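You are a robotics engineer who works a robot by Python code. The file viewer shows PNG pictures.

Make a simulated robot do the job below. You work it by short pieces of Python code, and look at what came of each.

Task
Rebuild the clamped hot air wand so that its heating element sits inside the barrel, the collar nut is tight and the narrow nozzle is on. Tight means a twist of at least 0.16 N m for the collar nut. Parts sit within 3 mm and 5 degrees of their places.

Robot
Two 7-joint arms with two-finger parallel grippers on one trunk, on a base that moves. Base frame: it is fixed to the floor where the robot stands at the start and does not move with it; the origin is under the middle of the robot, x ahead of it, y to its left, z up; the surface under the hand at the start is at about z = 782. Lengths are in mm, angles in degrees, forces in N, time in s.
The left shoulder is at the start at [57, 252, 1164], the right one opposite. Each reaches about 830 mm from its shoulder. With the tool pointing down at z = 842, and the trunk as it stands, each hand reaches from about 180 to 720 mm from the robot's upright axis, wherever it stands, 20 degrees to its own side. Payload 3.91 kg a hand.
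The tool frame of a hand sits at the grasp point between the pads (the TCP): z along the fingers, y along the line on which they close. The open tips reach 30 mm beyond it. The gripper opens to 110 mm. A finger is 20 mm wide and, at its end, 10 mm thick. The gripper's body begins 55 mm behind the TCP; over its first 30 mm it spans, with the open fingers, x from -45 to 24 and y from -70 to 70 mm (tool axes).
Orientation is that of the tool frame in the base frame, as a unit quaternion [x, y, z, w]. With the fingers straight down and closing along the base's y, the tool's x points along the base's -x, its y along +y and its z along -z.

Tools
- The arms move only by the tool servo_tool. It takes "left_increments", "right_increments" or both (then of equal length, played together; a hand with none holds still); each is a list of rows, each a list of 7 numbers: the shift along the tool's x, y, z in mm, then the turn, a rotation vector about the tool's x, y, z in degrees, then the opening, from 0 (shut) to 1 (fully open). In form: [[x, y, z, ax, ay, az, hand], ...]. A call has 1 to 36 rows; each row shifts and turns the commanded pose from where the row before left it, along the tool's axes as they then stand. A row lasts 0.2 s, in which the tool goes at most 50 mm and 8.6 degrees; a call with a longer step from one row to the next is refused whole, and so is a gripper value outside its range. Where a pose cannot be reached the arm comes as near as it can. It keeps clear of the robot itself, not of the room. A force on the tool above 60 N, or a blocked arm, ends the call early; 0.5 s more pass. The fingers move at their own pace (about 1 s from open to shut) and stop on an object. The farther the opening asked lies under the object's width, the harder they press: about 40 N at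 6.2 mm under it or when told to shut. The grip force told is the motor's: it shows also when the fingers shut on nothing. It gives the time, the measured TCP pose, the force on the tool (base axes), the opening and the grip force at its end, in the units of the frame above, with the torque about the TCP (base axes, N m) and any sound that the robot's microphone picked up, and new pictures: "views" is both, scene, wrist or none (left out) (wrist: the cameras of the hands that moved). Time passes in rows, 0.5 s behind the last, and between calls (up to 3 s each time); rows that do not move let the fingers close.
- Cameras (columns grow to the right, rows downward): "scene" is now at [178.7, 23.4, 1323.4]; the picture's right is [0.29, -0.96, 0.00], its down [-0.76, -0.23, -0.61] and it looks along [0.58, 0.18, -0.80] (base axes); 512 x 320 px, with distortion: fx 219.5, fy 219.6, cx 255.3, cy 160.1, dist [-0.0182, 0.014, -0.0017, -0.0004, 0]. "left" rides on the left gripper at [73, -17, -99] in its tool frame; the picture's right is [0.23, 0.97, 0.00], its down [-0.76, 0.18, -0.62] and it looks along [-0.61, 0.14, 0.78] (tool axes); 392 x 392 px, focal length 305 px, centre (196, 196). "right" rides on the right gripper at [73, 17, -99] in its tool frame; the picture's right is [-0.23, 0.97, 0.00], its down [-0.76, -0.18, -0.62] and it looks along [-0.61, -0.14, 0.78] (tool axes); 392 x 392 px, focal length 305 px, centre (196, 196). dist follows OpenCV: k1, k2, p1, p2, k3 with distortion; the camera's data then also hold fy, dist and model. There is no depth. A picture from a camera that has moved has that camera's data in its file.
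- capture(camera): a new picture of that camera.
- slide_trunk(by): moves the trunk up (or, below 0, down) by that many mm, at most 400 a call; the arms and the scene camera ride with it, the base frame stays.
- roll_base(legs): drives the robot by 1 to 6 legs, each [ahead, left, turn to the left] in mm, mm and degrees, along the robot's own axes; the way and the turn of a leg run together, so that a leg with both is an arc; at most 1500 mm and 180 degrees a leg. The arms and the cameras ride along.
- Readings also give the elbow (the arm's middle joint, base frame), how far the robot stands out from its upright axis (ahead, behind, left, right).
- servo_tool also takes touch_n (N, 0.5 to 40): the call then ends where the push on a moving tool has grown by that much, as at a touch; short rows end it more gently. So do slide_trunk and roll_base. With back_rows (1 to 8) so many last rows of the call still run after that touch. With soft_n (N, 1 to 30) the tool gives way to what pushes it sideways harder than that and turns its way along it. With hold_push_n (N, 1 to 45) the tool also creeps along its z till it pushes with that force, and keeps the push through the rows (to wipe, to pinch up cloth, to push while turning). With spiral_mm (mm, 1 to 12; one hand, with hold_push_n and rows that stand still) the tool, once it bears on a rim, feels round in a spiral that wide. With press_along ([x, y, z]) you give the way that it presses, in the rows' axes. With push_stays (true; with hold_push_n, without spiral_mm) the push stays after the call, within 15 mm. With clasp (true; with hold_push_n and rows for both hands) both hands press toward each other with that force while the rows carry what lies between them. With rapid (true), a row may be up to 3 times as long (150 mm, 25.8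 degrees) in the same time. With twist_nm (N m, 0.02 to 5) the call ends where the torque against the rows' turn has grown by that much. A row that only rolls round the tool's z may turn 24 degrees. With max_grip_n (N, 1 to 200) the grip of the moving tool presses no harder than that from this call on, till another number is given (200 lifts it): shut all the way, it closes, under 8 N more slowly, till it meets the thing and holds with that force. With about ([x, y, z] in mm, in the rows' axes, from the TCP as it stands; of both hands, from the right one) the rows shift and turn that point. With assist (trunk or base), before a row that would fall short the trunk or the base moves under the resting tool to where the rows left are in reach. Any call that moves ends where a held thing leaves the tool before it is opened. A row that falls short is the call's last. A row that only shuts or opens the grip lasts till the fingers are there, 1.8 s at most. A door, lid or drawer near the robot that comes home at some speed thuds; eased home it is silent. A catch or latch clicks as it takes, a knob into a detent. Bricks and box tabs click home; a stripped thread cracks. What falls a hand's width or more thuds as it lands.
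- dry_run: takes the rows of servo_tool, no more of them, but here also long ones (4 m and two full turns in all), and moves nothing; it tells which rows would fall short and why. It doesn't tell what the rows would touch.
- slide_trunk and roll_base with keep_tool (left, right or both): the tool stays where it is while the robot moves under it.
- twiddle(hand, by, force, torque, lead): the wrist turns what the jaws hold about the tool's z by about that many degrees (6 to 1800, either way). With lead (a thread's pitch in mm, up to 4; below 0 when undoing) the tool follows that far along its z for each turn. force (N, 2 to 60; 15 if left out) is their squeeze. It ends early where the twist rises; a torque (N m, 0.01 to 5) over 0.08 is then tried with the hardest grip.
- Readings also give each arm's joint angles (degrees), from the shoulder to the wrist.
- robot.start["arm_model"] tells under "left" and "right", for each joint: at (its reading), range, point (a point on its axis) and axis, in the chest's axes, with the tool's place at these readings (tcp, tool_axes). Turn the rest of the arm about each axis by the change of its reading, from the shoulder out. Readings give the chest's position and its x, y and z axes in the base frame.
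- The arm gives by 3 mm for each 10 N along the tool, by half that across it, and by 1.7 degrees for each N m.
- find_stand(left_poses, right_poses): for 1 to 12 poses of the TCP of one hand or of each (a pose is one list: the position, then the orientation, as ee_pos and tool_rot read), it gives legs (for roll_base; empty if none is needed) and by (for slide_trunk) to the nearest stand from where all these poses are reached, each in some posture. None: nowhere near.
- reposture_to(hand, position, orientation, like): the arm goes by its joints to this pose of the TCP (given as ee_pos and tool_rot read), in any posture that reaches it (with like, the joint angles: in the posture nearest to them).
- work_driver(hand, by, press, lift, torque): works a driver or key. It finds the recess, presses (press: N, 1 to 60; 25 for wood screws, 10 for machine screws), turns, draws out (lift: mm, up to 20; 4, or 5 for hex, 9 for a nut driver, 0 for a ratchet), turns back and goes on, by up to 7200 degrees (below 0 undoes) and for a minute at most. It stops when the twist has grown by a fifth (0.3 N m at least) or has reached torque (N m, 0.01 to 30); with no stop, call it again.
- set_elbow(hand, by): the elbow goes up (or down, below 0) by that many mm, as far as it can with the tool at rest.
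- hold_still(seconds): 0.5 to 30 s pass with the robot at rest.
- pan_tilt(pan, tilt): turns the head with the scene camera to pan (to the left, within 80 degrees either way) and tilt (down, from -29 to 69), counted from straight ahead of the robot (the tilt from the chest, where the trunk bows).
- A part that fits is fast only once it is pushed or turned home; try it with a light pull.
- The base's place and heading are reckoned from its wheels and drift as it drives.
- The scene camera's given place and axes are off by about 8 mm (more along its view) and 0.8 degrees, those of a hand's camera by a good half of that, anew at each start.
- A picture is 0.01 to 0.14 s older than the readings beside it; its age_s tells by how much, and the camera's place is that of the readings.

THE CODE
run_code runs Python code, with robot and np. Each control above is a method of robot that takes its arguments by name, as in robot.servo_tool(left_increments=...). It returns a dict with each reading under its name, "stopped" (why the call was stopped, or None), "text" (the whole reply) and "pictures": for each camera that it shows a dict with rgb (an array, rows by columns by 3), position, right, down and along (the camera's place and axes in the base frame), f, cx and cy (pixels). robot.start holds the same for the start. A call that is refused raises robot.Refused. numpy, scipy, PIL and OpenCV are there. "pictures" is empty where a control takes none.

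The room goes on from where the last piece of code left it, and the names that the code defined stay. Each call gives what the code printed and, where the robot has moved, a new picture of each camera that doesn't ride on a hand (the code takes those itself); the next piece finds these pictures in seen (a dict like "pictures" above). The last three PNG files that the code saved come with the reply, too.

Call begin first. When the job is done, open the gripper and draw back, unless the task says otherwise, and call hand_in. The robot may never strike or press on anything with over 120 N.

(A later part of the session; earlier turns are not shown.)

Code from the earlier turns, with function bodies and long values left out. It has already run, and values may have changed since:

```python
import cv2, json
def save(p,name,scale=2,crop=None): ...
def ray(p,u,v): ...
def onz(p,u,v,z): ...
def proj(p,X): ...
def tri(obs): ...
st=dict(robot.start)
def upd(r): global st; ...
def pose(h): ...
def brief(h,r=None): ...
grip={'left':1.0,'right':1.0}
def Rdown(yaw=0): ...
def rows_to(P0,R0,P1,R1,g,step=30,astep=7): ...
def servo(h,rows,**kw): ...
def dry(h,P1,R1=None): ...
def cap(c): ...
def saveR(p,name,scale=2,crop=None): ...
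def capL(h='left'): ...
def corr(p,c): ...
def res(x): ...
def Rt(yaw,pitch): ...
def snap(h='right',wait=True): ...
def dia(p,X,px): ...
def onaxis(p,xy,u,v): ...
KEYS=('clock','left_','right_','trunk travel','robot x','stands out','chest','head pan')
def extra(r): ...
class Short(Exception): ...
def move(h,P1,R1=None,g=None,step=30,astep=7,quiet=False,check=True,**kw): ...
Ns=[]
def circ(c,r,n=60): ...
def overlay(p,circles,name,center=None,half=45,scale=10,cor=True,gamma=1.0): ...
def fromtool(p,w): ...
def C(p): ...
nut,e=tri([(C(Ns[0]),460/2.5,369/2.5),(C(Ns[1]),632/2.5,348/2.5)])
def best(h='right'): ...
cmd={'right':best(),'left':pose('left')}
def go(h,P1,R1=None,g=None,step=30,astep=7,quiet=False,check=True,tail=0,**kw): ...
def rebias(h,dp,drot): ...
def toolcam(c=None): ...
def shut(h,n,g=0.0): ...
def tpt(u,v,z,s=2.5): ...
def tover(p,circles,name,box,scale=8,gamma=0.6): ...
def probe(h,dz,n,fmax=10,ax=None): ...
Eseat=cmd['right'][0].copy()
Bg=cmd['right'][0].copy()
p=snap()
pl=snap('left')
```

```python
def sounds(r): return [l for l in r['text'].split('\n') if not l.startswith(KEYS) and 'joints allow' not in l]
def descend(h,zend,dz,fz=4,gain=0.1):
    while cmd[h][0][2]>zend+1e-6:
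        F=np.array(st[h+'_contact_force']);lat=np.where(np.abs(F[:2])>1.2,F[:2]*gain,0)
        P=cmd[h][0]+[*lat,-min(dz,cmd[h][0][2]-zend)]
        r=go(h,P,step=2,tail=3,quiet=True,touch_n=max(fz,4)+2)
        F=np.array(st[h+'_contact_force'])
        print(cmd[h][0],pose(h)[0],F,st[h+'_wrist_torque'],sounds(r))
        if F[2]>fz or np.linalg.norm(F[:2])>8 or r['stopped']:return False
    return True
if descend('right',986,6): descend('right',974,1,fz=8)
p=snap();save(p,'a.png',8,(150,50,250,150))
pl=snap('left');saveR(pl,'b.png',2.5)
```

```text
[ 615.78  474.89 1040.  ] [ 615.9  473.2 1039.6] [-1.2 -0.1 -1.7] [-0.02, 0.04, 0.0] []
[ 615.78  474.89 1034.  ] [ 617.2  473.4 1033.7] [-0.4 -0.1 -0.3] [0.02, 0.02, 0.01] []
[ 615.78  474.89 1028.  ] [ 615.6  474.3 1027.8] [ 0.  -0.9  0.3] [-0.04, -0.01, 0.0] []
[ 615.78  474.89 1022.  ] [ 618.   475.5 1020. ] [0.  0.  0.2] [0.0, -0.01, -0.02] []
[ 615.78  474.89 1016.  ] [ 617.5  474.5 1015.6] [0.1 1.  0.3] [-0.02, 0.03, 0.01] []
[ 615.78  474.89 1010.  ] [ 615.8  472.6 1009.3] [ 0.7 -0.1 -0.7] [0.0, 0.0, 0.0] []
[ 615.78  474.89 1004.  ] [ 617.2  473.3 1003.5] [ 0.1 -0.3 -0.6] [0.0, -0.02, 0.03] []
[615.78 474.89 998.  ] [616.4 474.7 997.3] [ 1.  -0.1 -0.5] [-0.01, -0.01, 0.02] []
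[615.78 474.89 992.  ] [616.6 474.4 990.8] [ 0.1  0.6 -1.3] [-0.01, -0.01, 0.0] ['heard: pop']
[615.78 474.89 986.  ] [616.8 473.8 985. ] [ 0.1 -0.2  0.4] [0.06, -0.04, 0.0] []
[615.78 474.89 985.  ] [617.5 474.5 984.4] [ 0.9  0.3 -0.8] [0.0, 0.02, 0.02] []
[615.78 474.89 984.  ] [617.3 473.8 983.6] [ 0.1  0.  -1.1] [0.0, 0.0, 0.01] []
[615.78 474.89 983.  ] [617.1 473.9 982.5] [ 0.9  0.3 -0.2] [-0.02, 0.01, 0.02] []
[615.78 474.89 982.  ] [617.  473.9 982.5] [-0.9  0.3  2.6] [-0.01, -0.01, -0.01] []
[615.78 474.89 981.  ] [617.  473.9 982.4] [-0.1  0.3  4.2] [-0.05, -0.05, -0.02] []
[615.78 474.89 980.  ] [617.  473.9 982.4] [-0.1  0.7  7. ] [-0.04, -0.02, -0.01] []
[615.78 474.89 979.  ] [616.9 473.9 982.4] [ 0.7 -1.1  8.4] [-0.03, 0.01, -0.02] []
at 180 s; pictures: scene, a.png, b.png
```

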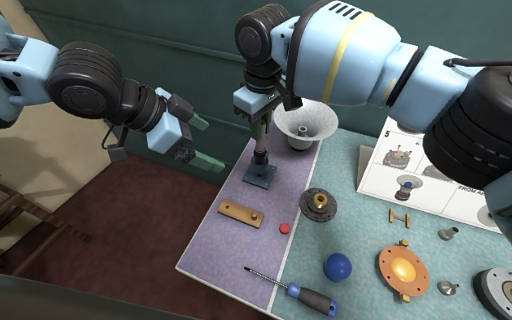

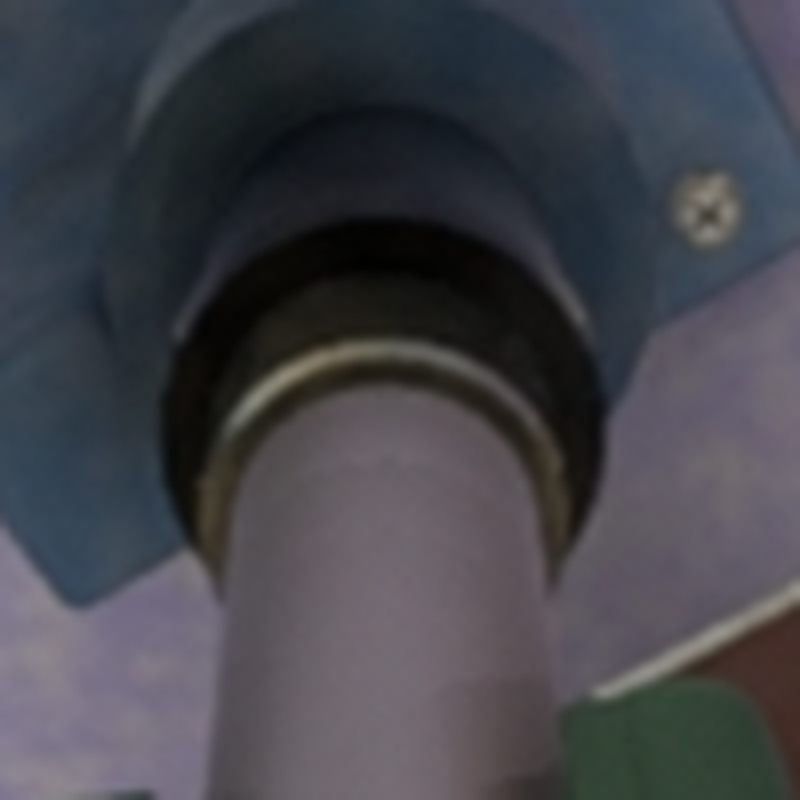

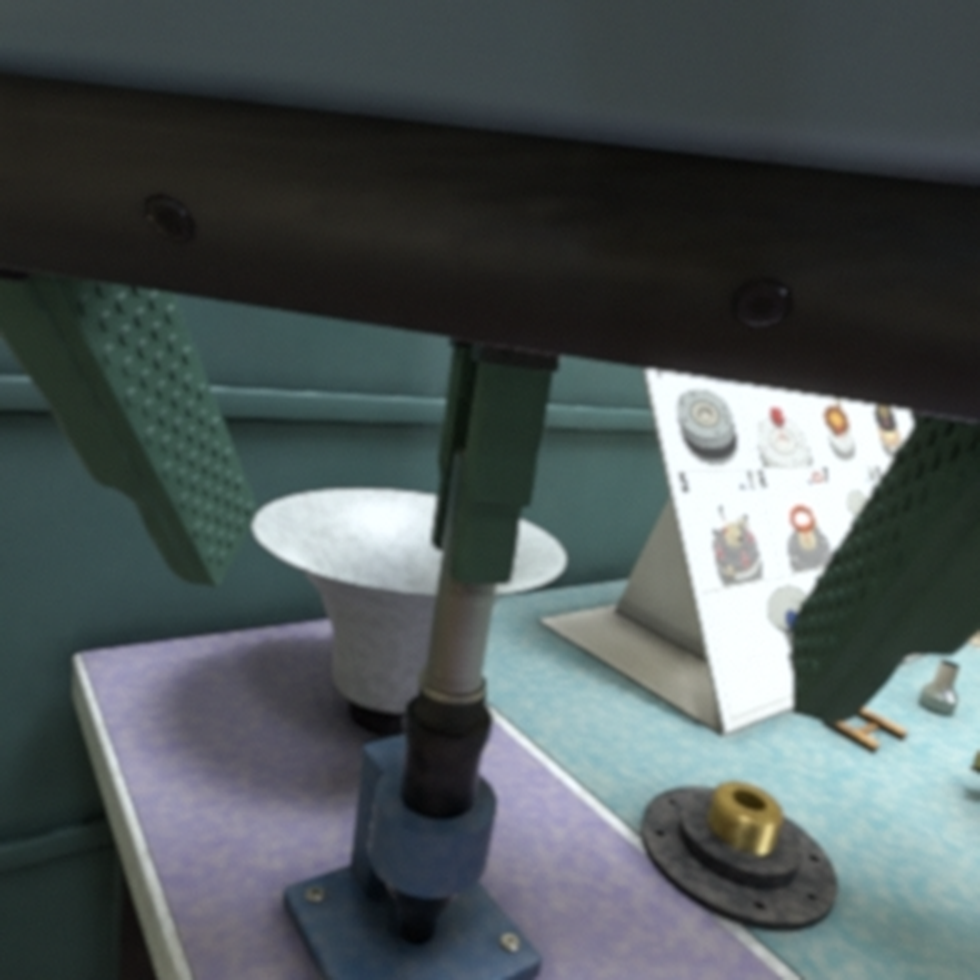

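```python
probe('right',-1,4,16)
r=go('right',[*cmd['right'][0][:2],982.3],tail=2);print(sounds(r))
r=go('left',[540,525,935],Rt(-42,38),step=15)
pl=snap('left');saveR(pl,'b.png',2.5);saveR(pl,'c.png',8,(150,130,250,240))
```

```text
978.0 [616.9 473.9 982.4] [ 0.5 -0.7 10.1] [-0.09, 0.01, 0.01] []
   | right joints allow a turn about the tool's z of: [170.0, -170.0]
982.5 [616.8 473.8 982.5] [ 1.2  1.1 12.1] [-0.04, 0.0, 0.0] []
981.5 [616.9 473.9 982.4] [ 1.  -0.4 14.5] [-0.07, 0.02, -0.02] []
980.5 [616.9 473.9 982.4] [ 0.7 -1.8 16.2] [-0.08, 0.06, 0.03] []
right [616.9 473.9 982.4] err [0.1 0.1 0.1] rot [-0.1  0.1  0.2] F [0.8, -0.7, 13.5] T [-0.11, 0.04, 0.0] open 20.7 gf 28.1 stop None
[]
left [540.  524.4 936.3] err [ 0.  -0.6  1.3] rot [-0.  0. -0.] F [0.1, 1.3, 1.0] T [0.01, -0.03, 0.01] open 110.2 gf 0.0 stop None
at 187 s; pictures: scene, b.png, c.png
```

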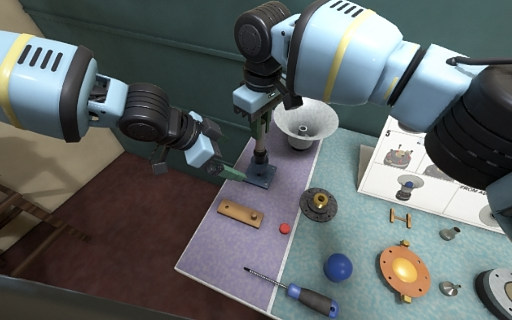

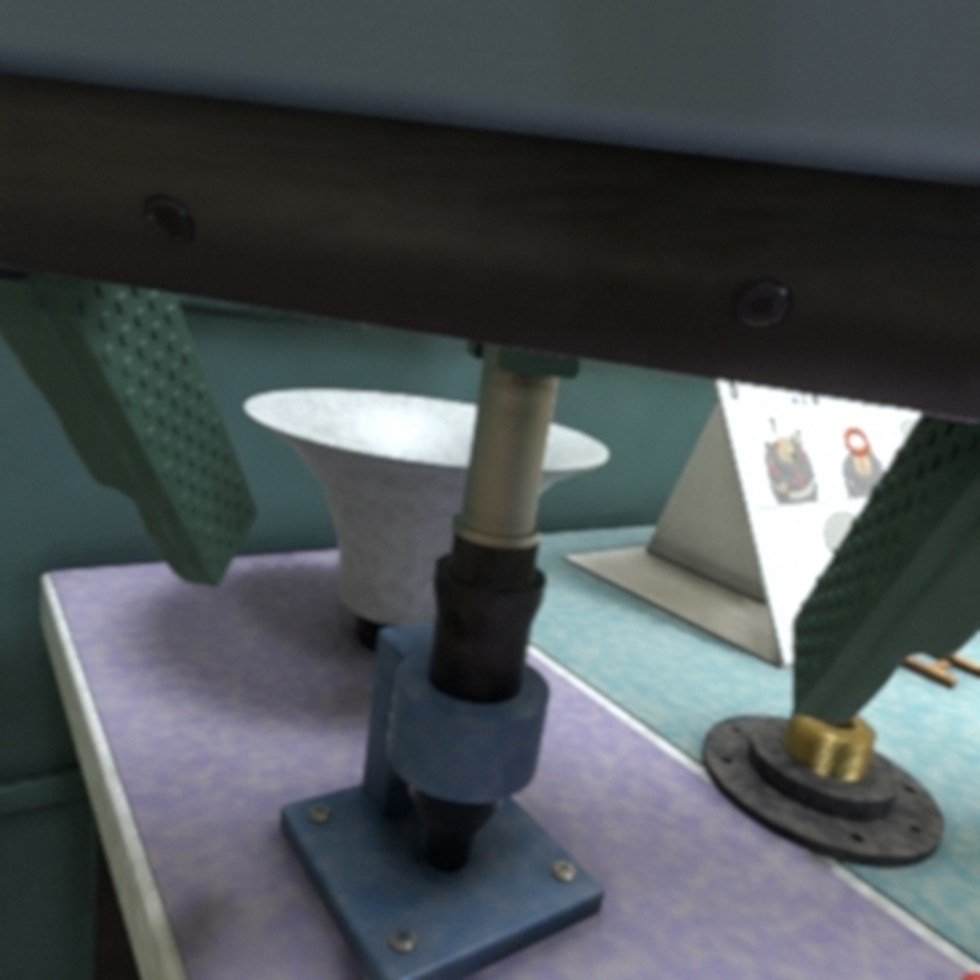

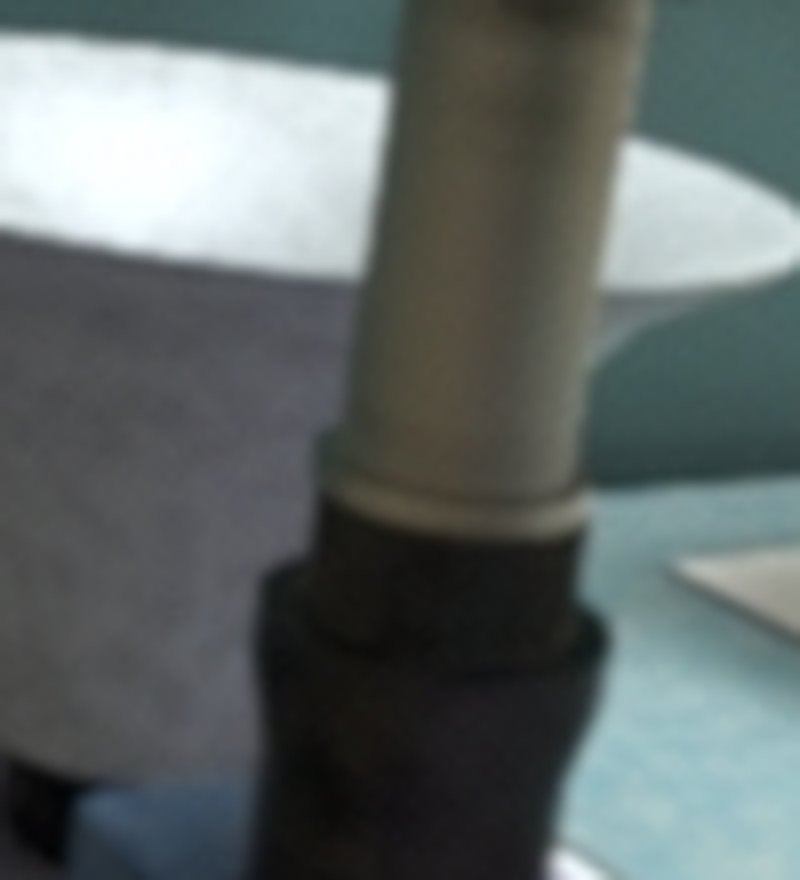

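```python
def go(h,P1,R1=None,g=None,step=30,astep=7,quiet=False,check=True,tail=0,**kw):
    P0,R0=cmd[h];P1=np.array(P1,float)
    if R1 is None:R1=R0
    if g is None:g=grip[h]
    rows=rows_to(P0,R0,P1,R1,g,step,astep)+[[0,0,0,0,0,0,float(g)]]*tail
    if check and len(rows)<=36 and (np.linalg.norm(P1-P0)>25 or (R0.inv()*R1).magnitude()>0.2):
        t=robot.dry_run(**{h+'_increments':rows})['text']
        if 'every row is in reach' not in t: raise Short(t)
    while rows:
        r=servo(h,rows[:36],**kw);rows=rows[36:]
        if r['stopped']:break
    P,R=pose(h)
    if r['stopped'] or np.linalg.norm(P-P1)>15:
        cmd[h]=(P,R);print('cmd reset')
    else: cmd[h]=(P1,R1)
    if not quiet: print(h,P,'err',P-P1,'rot',np.round((R*R1.inv()).as_rotvec(degrees=True),1),'F',st[h+'_contact_force'],'T',st[h+'_wrist_torque'],'open',st[h+'_opening'],'gf',st[h+'_gripper_force'],'stop',r['stopped'],sounds(r))
    return r
cmd['right']=(np.array([615.78,474.89,976.8]),cmd['right'][1])
r=go('right',[615.78,474.89,982.3],step=2,tail=2)
Bseat=cmd['right'][0].copy()
r=servo('right',[[0,0,0,0,0,0,0.4]]*3);brief('right');print(sounds(r))
r=go('right',Bseat+[0,0,65],step=15)
p=snap();save(p,'a.png',2.5);Pbt=p
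r=go('right',cmd['right'][0]+cmd['right'][1].apply([-45,-10,0]),step=15)
p=snap();save(p,'b.png',2.5)
```

```text
right [617.  474.  982.2] err [ 1.22 -0.89 -0.1 ] rot [-0.   0.3  0.2] F [0.3, 0.3, 1.4] T [-0.01, -0.02, -0.02] open 20.7 gf 27.4 stop None []
right pos [616.6 474.  981.5] zax [ 0.  0. -1.] yax [-0.97  0.26  0.  ] F [-0.1, -0.8, -0.2] T [0.01, -0.02, -0.01] open 43.6 gf 0.1 stopped None
[]
right [ 617.2  474.1 1045.8] err [ 1.42 -0.79 -1.5 ] rot [-0.1  0.1  0.2] F [0.1, 0.0, 0.2] T [0.01, -0.01, 0.01] open 43.6 gf 0.0 stop None []
Traceback (most recent call last):
  File "code38", line 25, in <module>
    r=go('right',cmd['right'][0]+cmd['right'][1].apply([-45,-10,0]),step=15)
  File "code38", line 9, in go
    if 'every row is in reach' not in t: raise Short(t)
                                         ^^^^^^^^^^^^^^
Short: right hand would fall short: row 3, 4 (row 3: the arm would meet the robot's body; short by 6.0 mm and 0.0 degrees; no clear posture reaches the last pose from here; it does with the base 100.0 mm ahead and 0.0 to the left; it does with the tool turned by [14.0, -4.0, 0.0] degrees about the base axes; with assist the robot looks for a place from which the rows are in reach)
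at 191 s; pictures: scene, a.png
```

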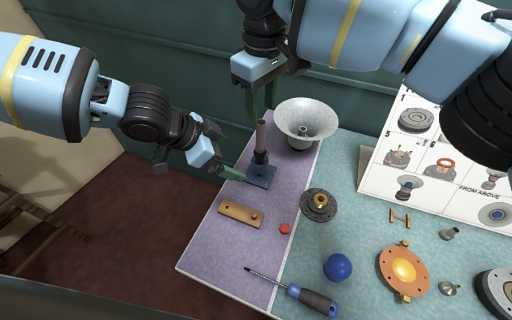

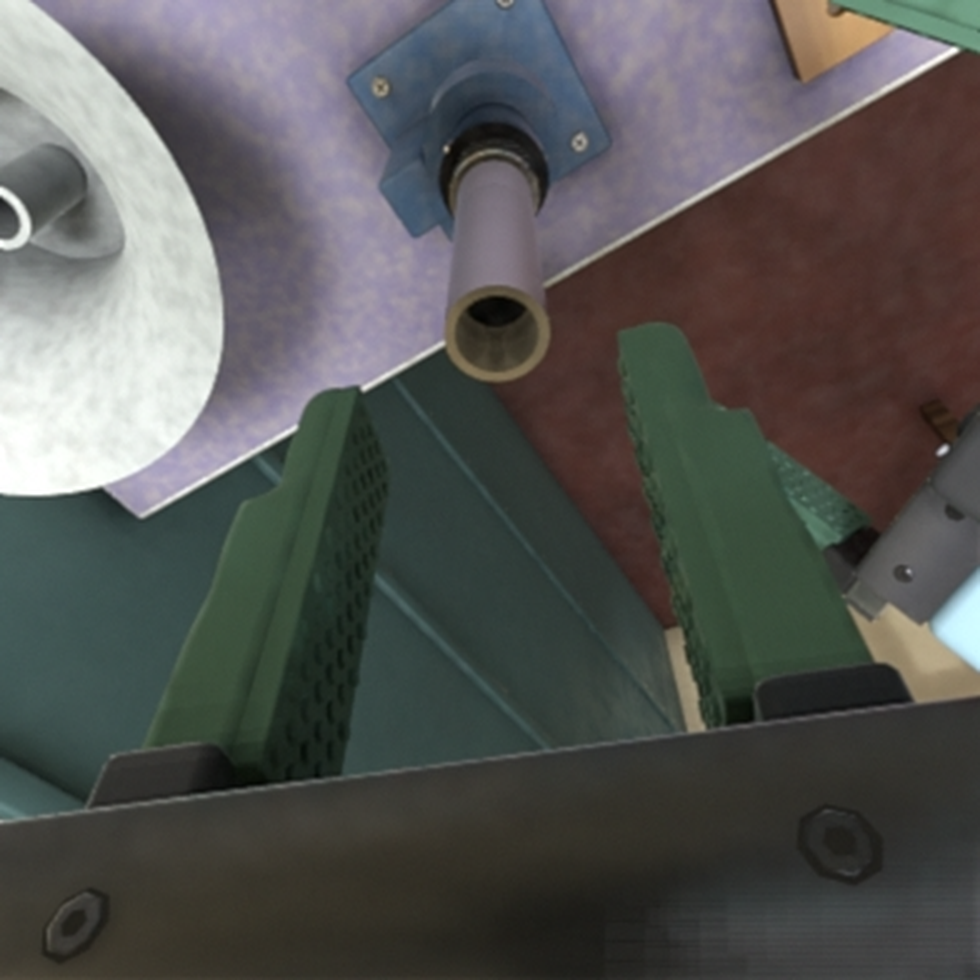

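```python
rebias('right',[1.0,-0.8,-0.6],[0,0.2,0.1])
Wc=Bseat+[1.0,-0.8,-0.6];print(Wc)
r=go('right',[580,380,1050],Rdown(60))
r=go('right',[530,250,1000],Rdown(40))
r=go('right',[545,40,930],Rdown(10))
r=go('right',[530,-100,920],Rdown(0))
r=go('right',[nut[0],nut[1],880],Rdown(0),g=0.5)
p1=snap()
r=go('right',[nut[0],nut[1],845],step=10)
p=snap();save(p,'a.png',2.5)
tover(p,[([0,0,845-798],18),([0,0,845-798],11),([0,0,845-782],18)],'o.png',(150,85,250,185),9)
```

```text
[616.78 474.09 981.7 ]
right [ 580.2  379.4 1049.2] err [ 0.2 -0.6 -0.8] rot [0.1 0.2 0. ] F [0.1, -0.2, -0.4] T [0.02, 0.02, -0.01] open 43.6 gf 0.0 stop None []
right [528.9 249.6 999.6] err [-1.1 -0.4 -0.4] rot [ 0.   0.3 -0. ] F [1.2, -0.2, 0.7] T [-0.01, 0.04, 0.04] open 43.6 gf 0.0 stop None []
right [543.3  39.9 930.2] err [-1.7 -0.1  0.2] rot [ 0.3  0.  -0.1] F [0.1, 0.1, 0.2] T [-0.01, 0.0, 0.01] open 43.6 gf 0.0 stop None []
right [ 528.5 -101.3  921.5] err [-1.5 -1.3  1.5] rot [0.1 0.  0.1] F [0.5, 0.2, -0.1] T [0.04, -0.04, 0.0] open 43.6 gf 0.2 stop None []
right [ 455.7 -188.8  881. ] err [-2.65  0.46  1.  ] rot [ 0.1 -0.1  0.2] F [-0.2, 0.6, -0.3] T [0.02, 0.0, 0.03] open 55.0 gf 0.0 stop None []
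right [ 456.5 -189.9  843.8] err [-1.85 -0.64 -1.2 ] rot [0.1 0.  0.1] F [0.7, -0.4, 0.5] T [0.03, -0.01, 0.0] open 55.0 gf 0.0 stop None []
at 201 s; pictures: scene, a.png, o.png
```

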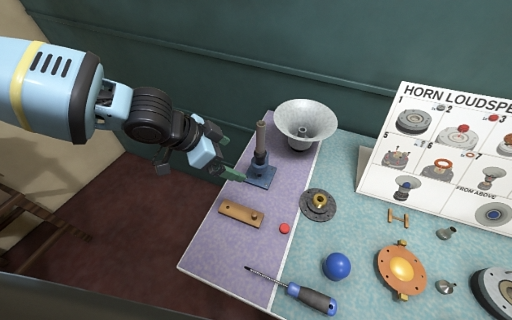

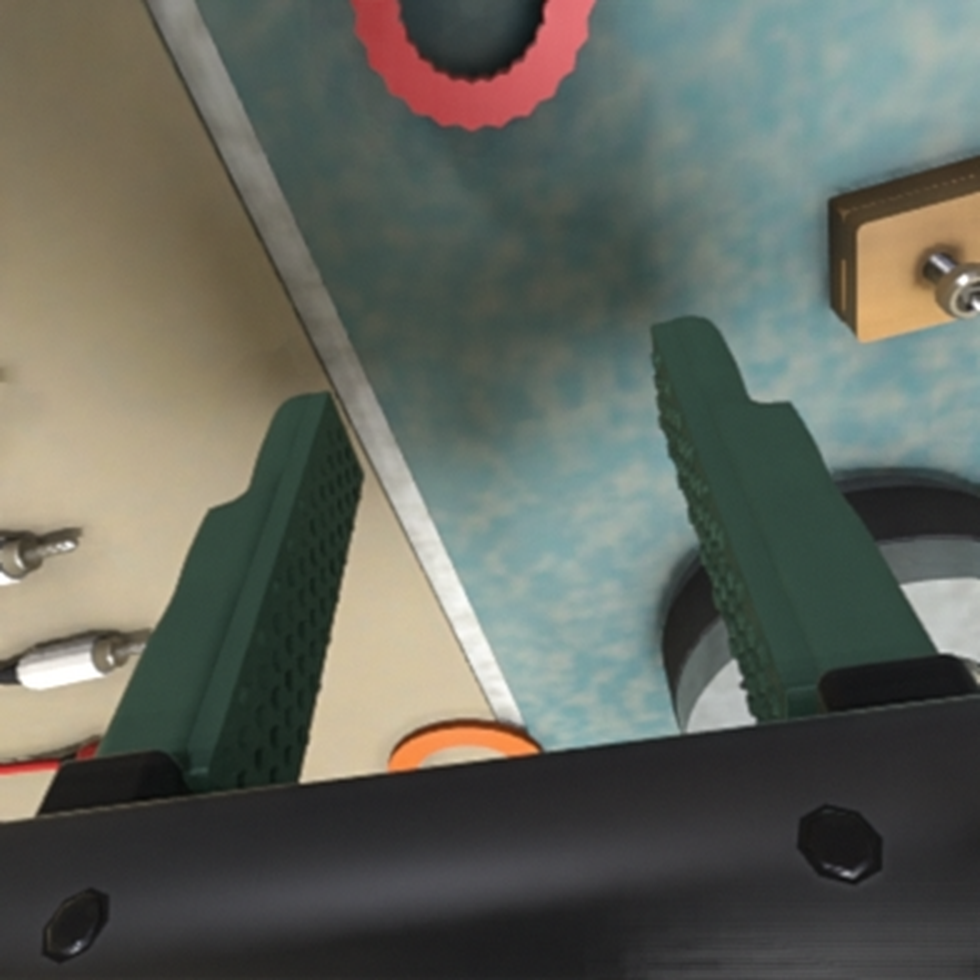

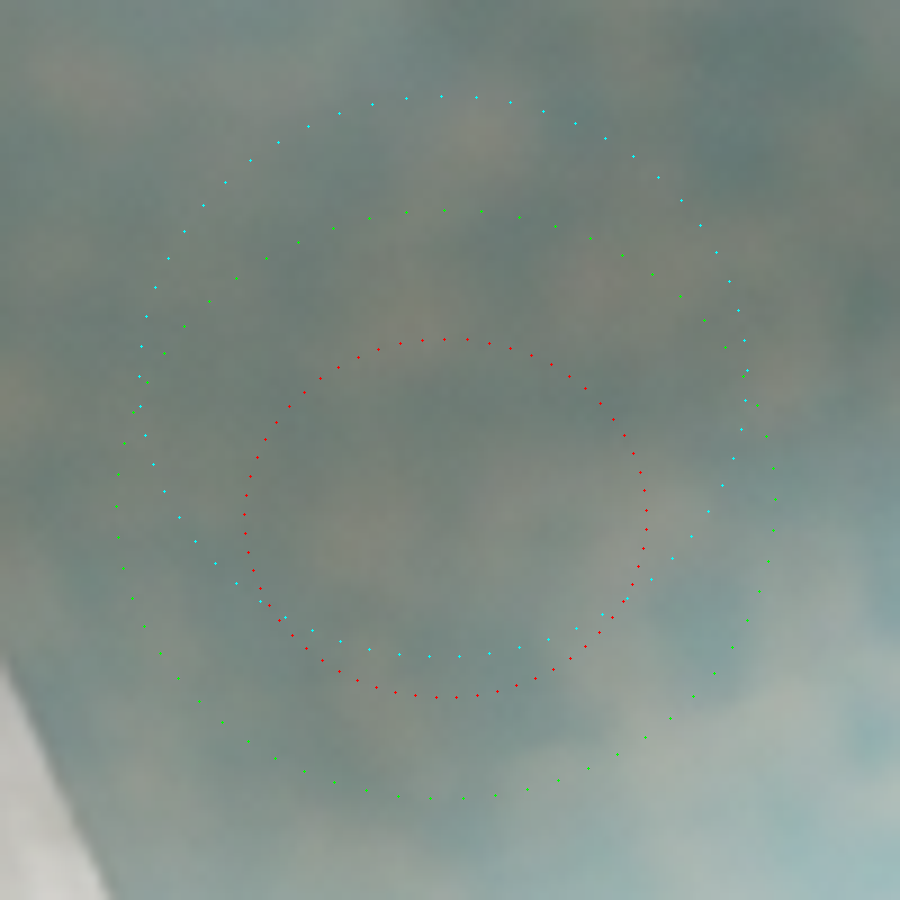

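```python
save(p1,'a.png',2.5)
print('now nut inner far edge',onz(C(p),472/2.5,80/2.5,798),'outer',onz(C(p),475/2.5,128/2.5,798))
print('rack corner now',onz(C(p),860/2.5,340/2.5,797),'before',onz(C(Ns[0]),655/2.5,157/2.5,797))
print('orange now',onz(C(p),465/2.5,725/2.5,784),'before centre',onz(C(Ns[0]),762/2.5,633/2.5,784),onz(C(Ns[1]),351/2.5,651/2.5,784))
print('nut before',onz(C(Ns[0]),460/2.5,369/2.5,798),onz(C(Ns[1]),632/2.5,348/2.5,798), Ns[0]['P'],Ns[1]['P'],p['position'])
r=upd(robot.pan_tilt(pan=-45,tilt=55));save(r['pictures']['scene'],'s.png',2.5)
```

```text
now nut inner far edge [ 407.08 -182.67  798.  ] outer [ 413.93 -183.83  798.  ]
rack corner now [ 467.72 -119.86  797.  ] before [ 467.15 -119.54  797.  ]
orange now [ 590.82 -229.53  784.  ] before centre [ 616.06 -232.39  784.  ] [ 615.14 -235.55  784.  ]
nut before [ 457.43 -188.29  798.  ] [ 458.21 -189.84  798.  ] [ 452.  -160.2  891. ] [ 449.3 -228.1  888.1] [ 383.1 -171.9  942.9]
at 202 s; pictures: scene, a.png, s.png
```

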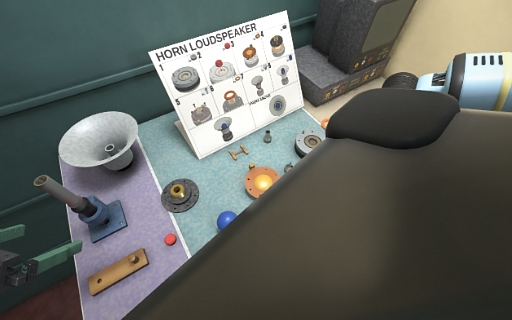

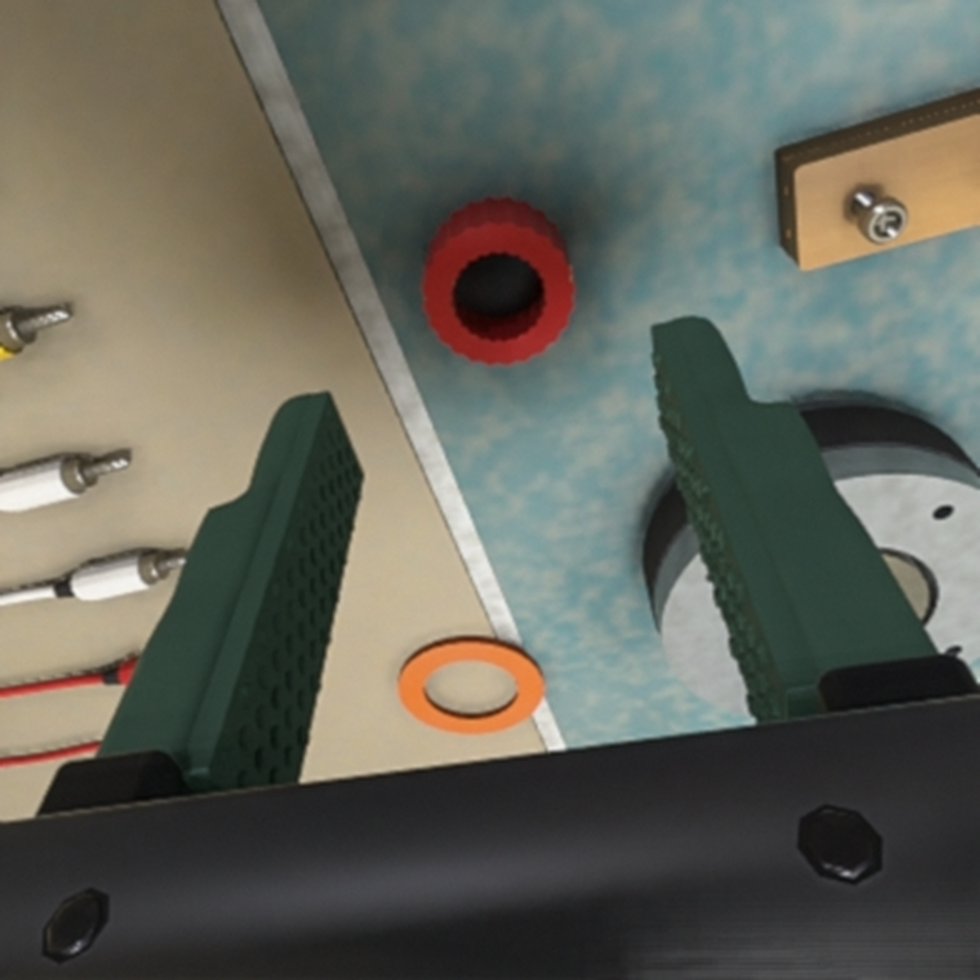

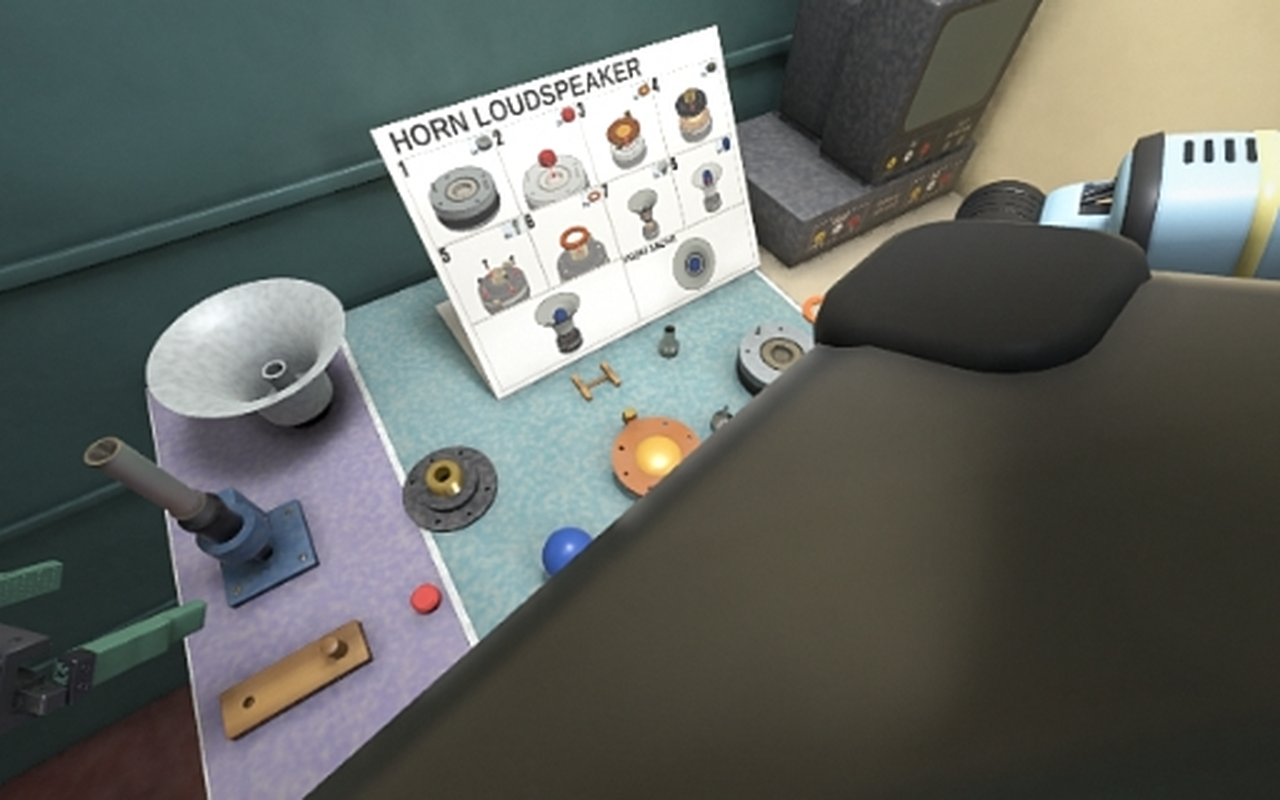

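```python
r=upd(robot.pan_tilt(pan=10,tilt=52))
r=go('right',[nut[0],nut[1],880],step=15)
pa=snap()
r=go('right',[410,-195,880],step=15);print(st['right_joint angles'])
pb=snap();save(pb,'a.png',2.5)
upd(robot.hold_still(seconds=3))
pc=snap();save(pc,'b.png',2.5)
def redfit(p,zguess=798):
    a=p['rgb'].astype(int);m=((a[...,0]>1.7*a[...,1])&(a[...,0]>1.6*a[...,2])&(a[...,0]>50)&(a[...,2]>0.75*a[...,1])).astype(np.uint8)
    n,lab,stt,cen=cv2.connectedComponentsWithStats(m);k=1+np.argmax(stt[1:,4]);return stt[k],cen[k]
for q in (p1,pa,pb,pc):print(redfit(q))
```

```text
right [ 457.2 -188.6  878.6] err [-1.15  0.66 -1.4 ] rot [ 0.1 -0.1  0.1] F [0.9, 0.0, 0.3] T [0.04, 0.01, 0.0] open 55.0 gf 0.0 stop None []
right [ 409.7 -193.8  880.5] err [-0.3  1.2  0.5] rot [0.1 0.  0.1] F [-1.1, -0.3, 0.3] T [0.0, -0.02, -0.02] open 55.0 gf 0.1 stop None []
[107.6, 126.4, -108.5, 134.6, 75.8, -71.1, 25.6]
(array([ 169,   79,   61,   67, 2374], dtype=int32), array([198.83, 111.13]))
(array([ 152,    0,   73,   33, 1255], dtype=int32), array([188.54,  15.8 ]))
(array([ 185,   47,   66,   73, 2621], dtype=int32), array([216.92,  82.74]))
(array([ 185,   48,   66,   72, 2609], dtype=int32), array([216.87,  82.71]))
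at 211 s; pictures: scene, a.png, b.png
```

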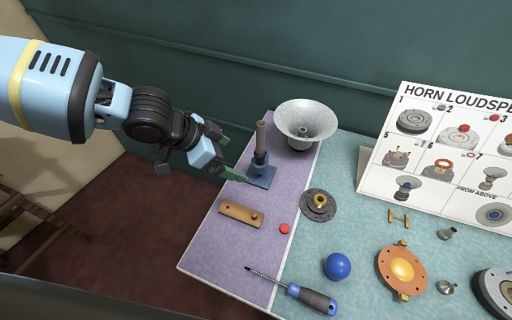

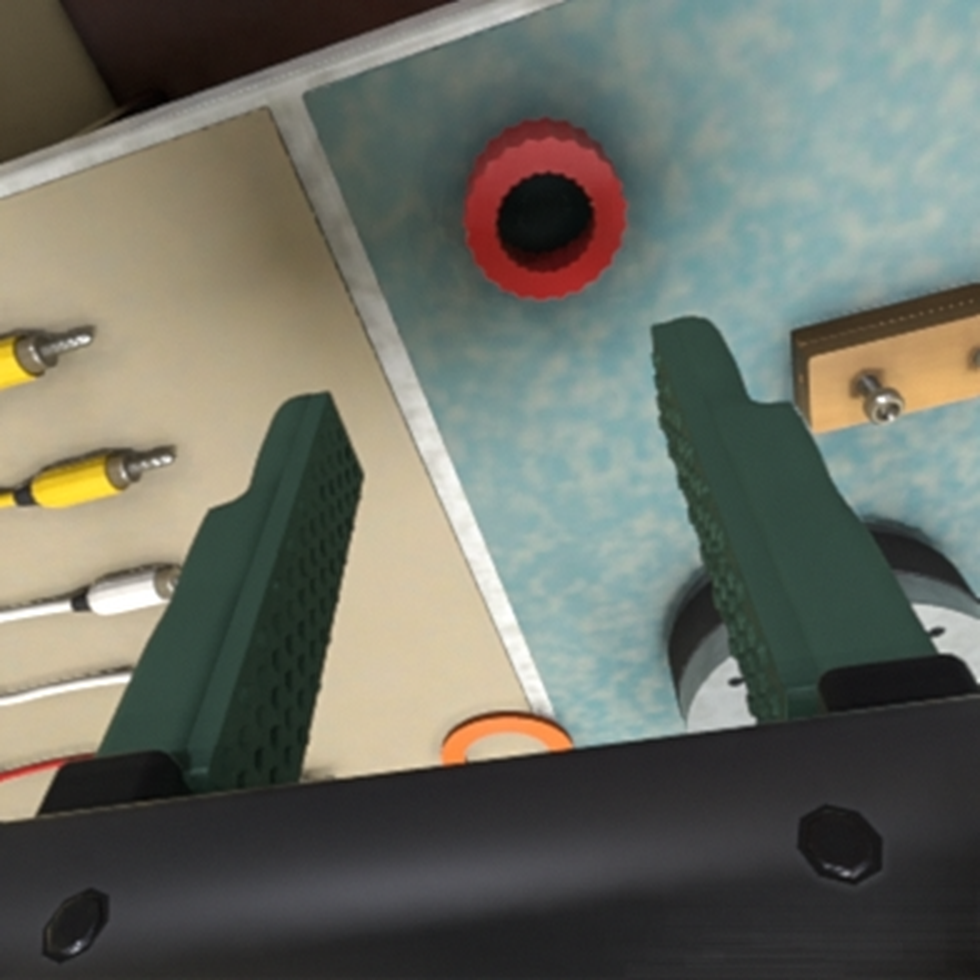

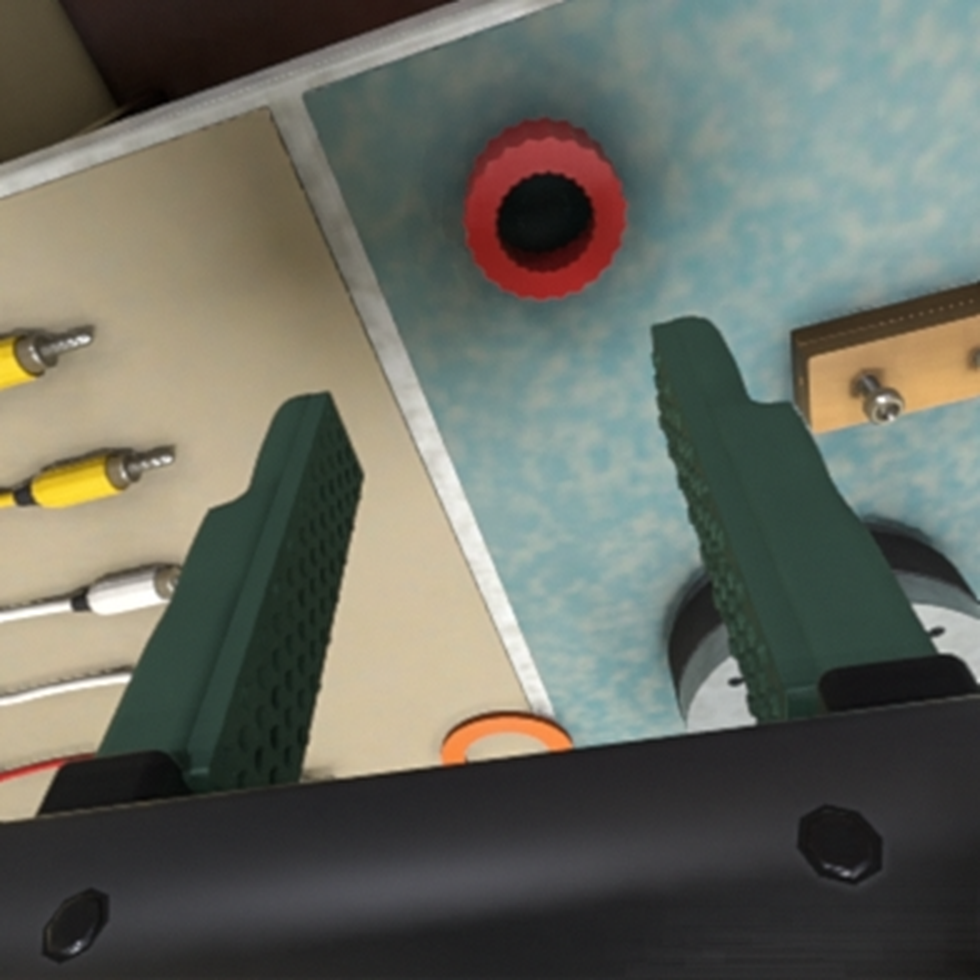

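```python
t=tpt(546/1,220/1,880-798);nut2=cmd['right'][0]+cmd['right'][1].apply(t);print(t,nut2)
r=go('right',[nut2[0],nut2[1],870],step=10);print(st['right_joint angles'])
r=go('right',[nut2[0],nut2[1],840],step=8,touch_n=3)
p=snap();save(p,'a.png',2.5)
tover(p,[([0,0,840-798],18),([0,0,840-798],11),([0,0,840-782],18)],'o.png',(150,85,250,195),9)
```

```text
[12.58 13.8  82.  ] [ 397.42 -181.2   798.  ]
right [ 395.1 -180.1  870.5] err [-2.32  1.1   0.5 ] rot [0.  0.  0.1] F [0.1, 0.4, 0.0] T [0.01, 0.02, 0.0] open 55.0 gf 0.2 stop None []
[106.6, 126.9, -111.3, 137.4, 72.5, -69.1, 28.5]
right [ 396.8 -180.6  840.6] err [-0.62  0.6   0.6 ] rot [0.1 0.  0.1] F [-0.4, -0.2, 0.0] T [0.0, -0.03, -0.01] open 55.0 gf 0.0 stop None []
at 214 s; pictures: scene, a.png, o.png
```

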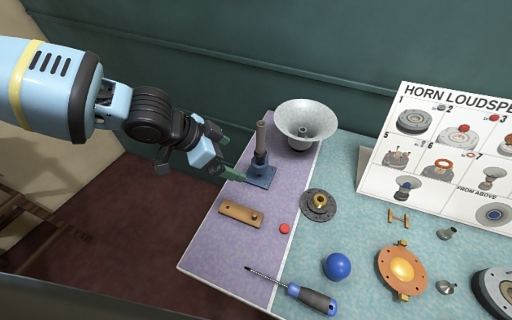

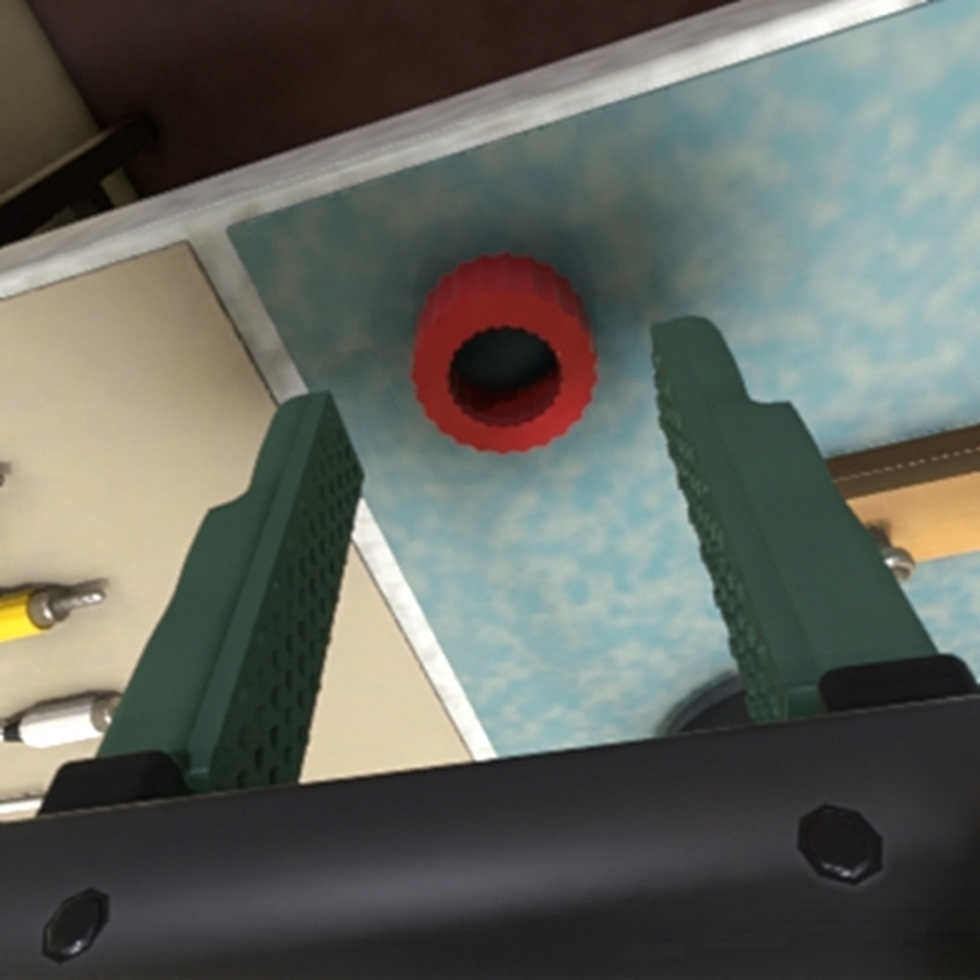

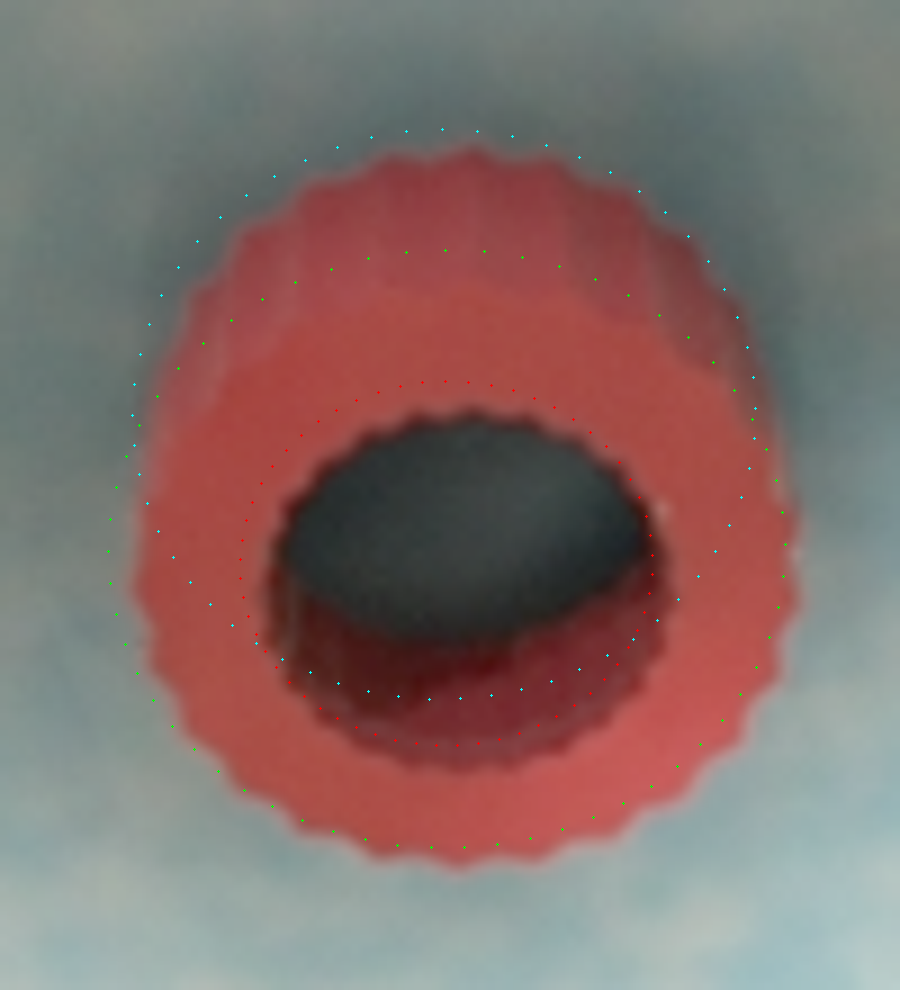

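```python
Pn=cmd['right'][0]+cmd['right'][1].apply([-1.5,0.7,0])
r=go('right',[Pn[0],Pn[1],817],step=6,touch_n=3)
probe('right',-1,9,3.5)
p=snap();save(p,'a.png',2.5)
```

```text
right [ 398.4 -180.4  817.5] err [-0.52  0.1   0.5 ] rot [ 0.1 -0.1  0.2] F [-0.6, -0.9, 0.2] T [-0.04, 0.01, 0.01] open 55.0 gf 0.1 stop None []
816.0 [ 399.4 -180.3  816.6] [-0.1 -0.2 -0.8] [-0.03, -0.01, -0.01] []
815.0 [ 398.4 -180.4  814.1] [-0.1 -1.4  0. ] [-0.01, -0.02, -0.03] []
814.0 [ 398.6 -180.4  813.8] [ 0.2  1.2 -0.4] [-0.02, 0.03, 0.03] []
813.0 [ 397.5 -180.   812. ] [ 1.3  0.1 -0.9] [-0.01, 0.02, -0.02] []
812.0 [ 398.9 -179.7  812. ] [0.1 0.4 0.8] [-0.01, 0.02, -0.04] []
811.0 [ 398.9 -179.7  812. ] [-0.3 -0.3  2.6] [-0.03, -0.01, -0.03] []
810.0 [ 398.9 -179.7  812. ] [-0.8 -0.5  6.4] [-0.05, 0.0, -0.02] []
at 221 s; pictures: scene, a.png
```

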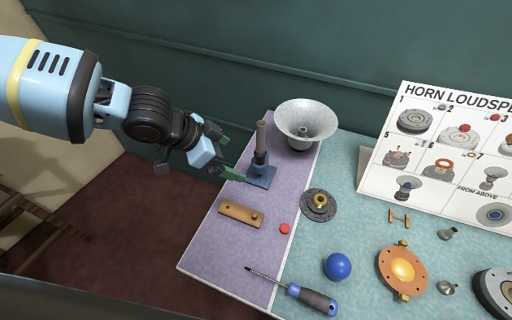

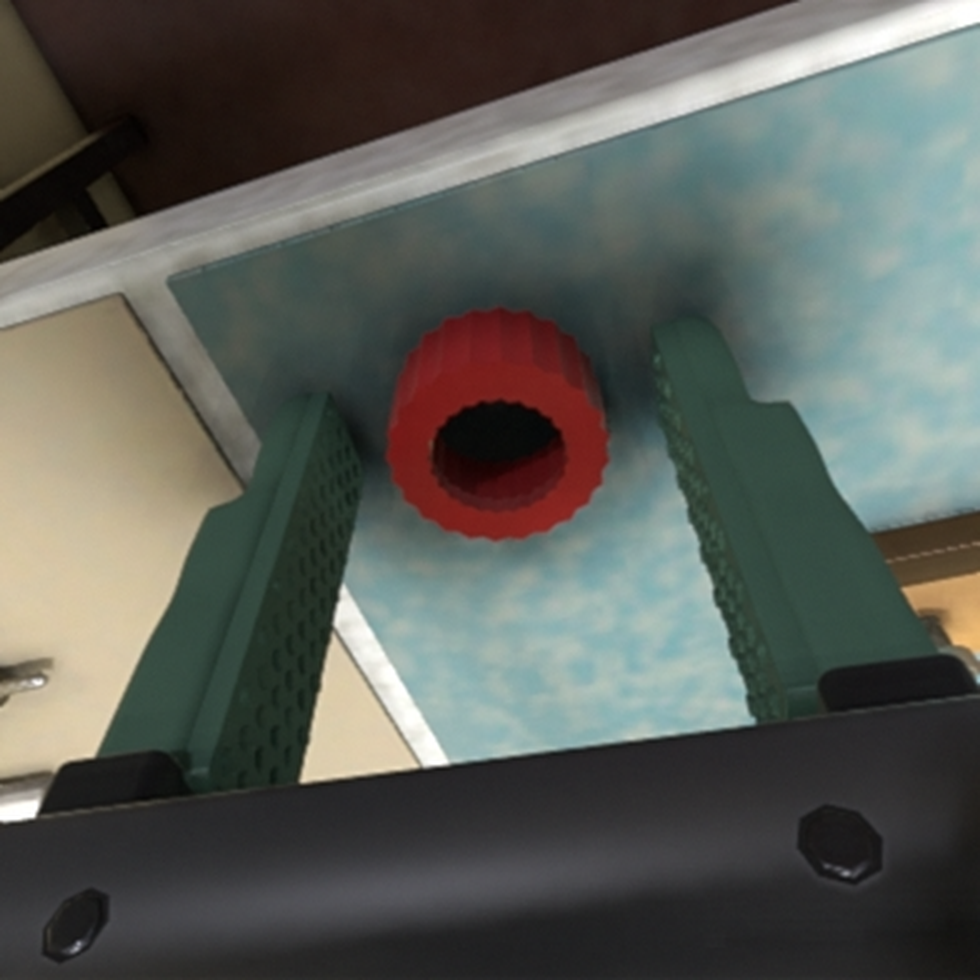

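```python
tover(p,[([0,0,13],17.6),([0,0,13],11),([0,0,30],17.6)],'o.png',(145,110,255,225),8)
r=go('right',[Pn[0],Pn[1],820],step=4,tail=1)
r=shut('right',25)
r=go('right',[Pn[0],Pn[1],860],step=8,tail=2)
p=snap();save(p,'a.png',2.5);Pnh=p
tover(p,[([0,0,21],17.6),([0,0,21],11),([0,0,38],17.6)],'o2.png',(145,100,255,215),8)
```

```text
right [ 398.  -179.   819.7] err [-0.92  1.5  -0.3 ] rot [0.1 0.  0.1] F [1.0, 0.1, 1.2] T [-0.03, 0.0, 0.02] open 55.0 gf 0.1 stop None []
right pos [ 397.9 -179.   819.7] zax [-0.  0. -1.] yax [-0.  1.  0.] F [-0.6, 0.5, -0.2] T [0.01, -0.05, 0.01] open 35.1 gf 23.9 stopped None
   | right joints allow a turn about the tool's z of: [160.0, -220.0]
right [ 397.4 -179.7  859.8] err [-1.52  0.8  -0.2 ] rot [0.1 0.  0.1] F [0.2, -0.1, -0.3] T [0.02, 0.03, -0.01] open 35.1 gf 23.3 stop None []
at 226 s; pictures: scene, o.png, a.png, o2.png
```

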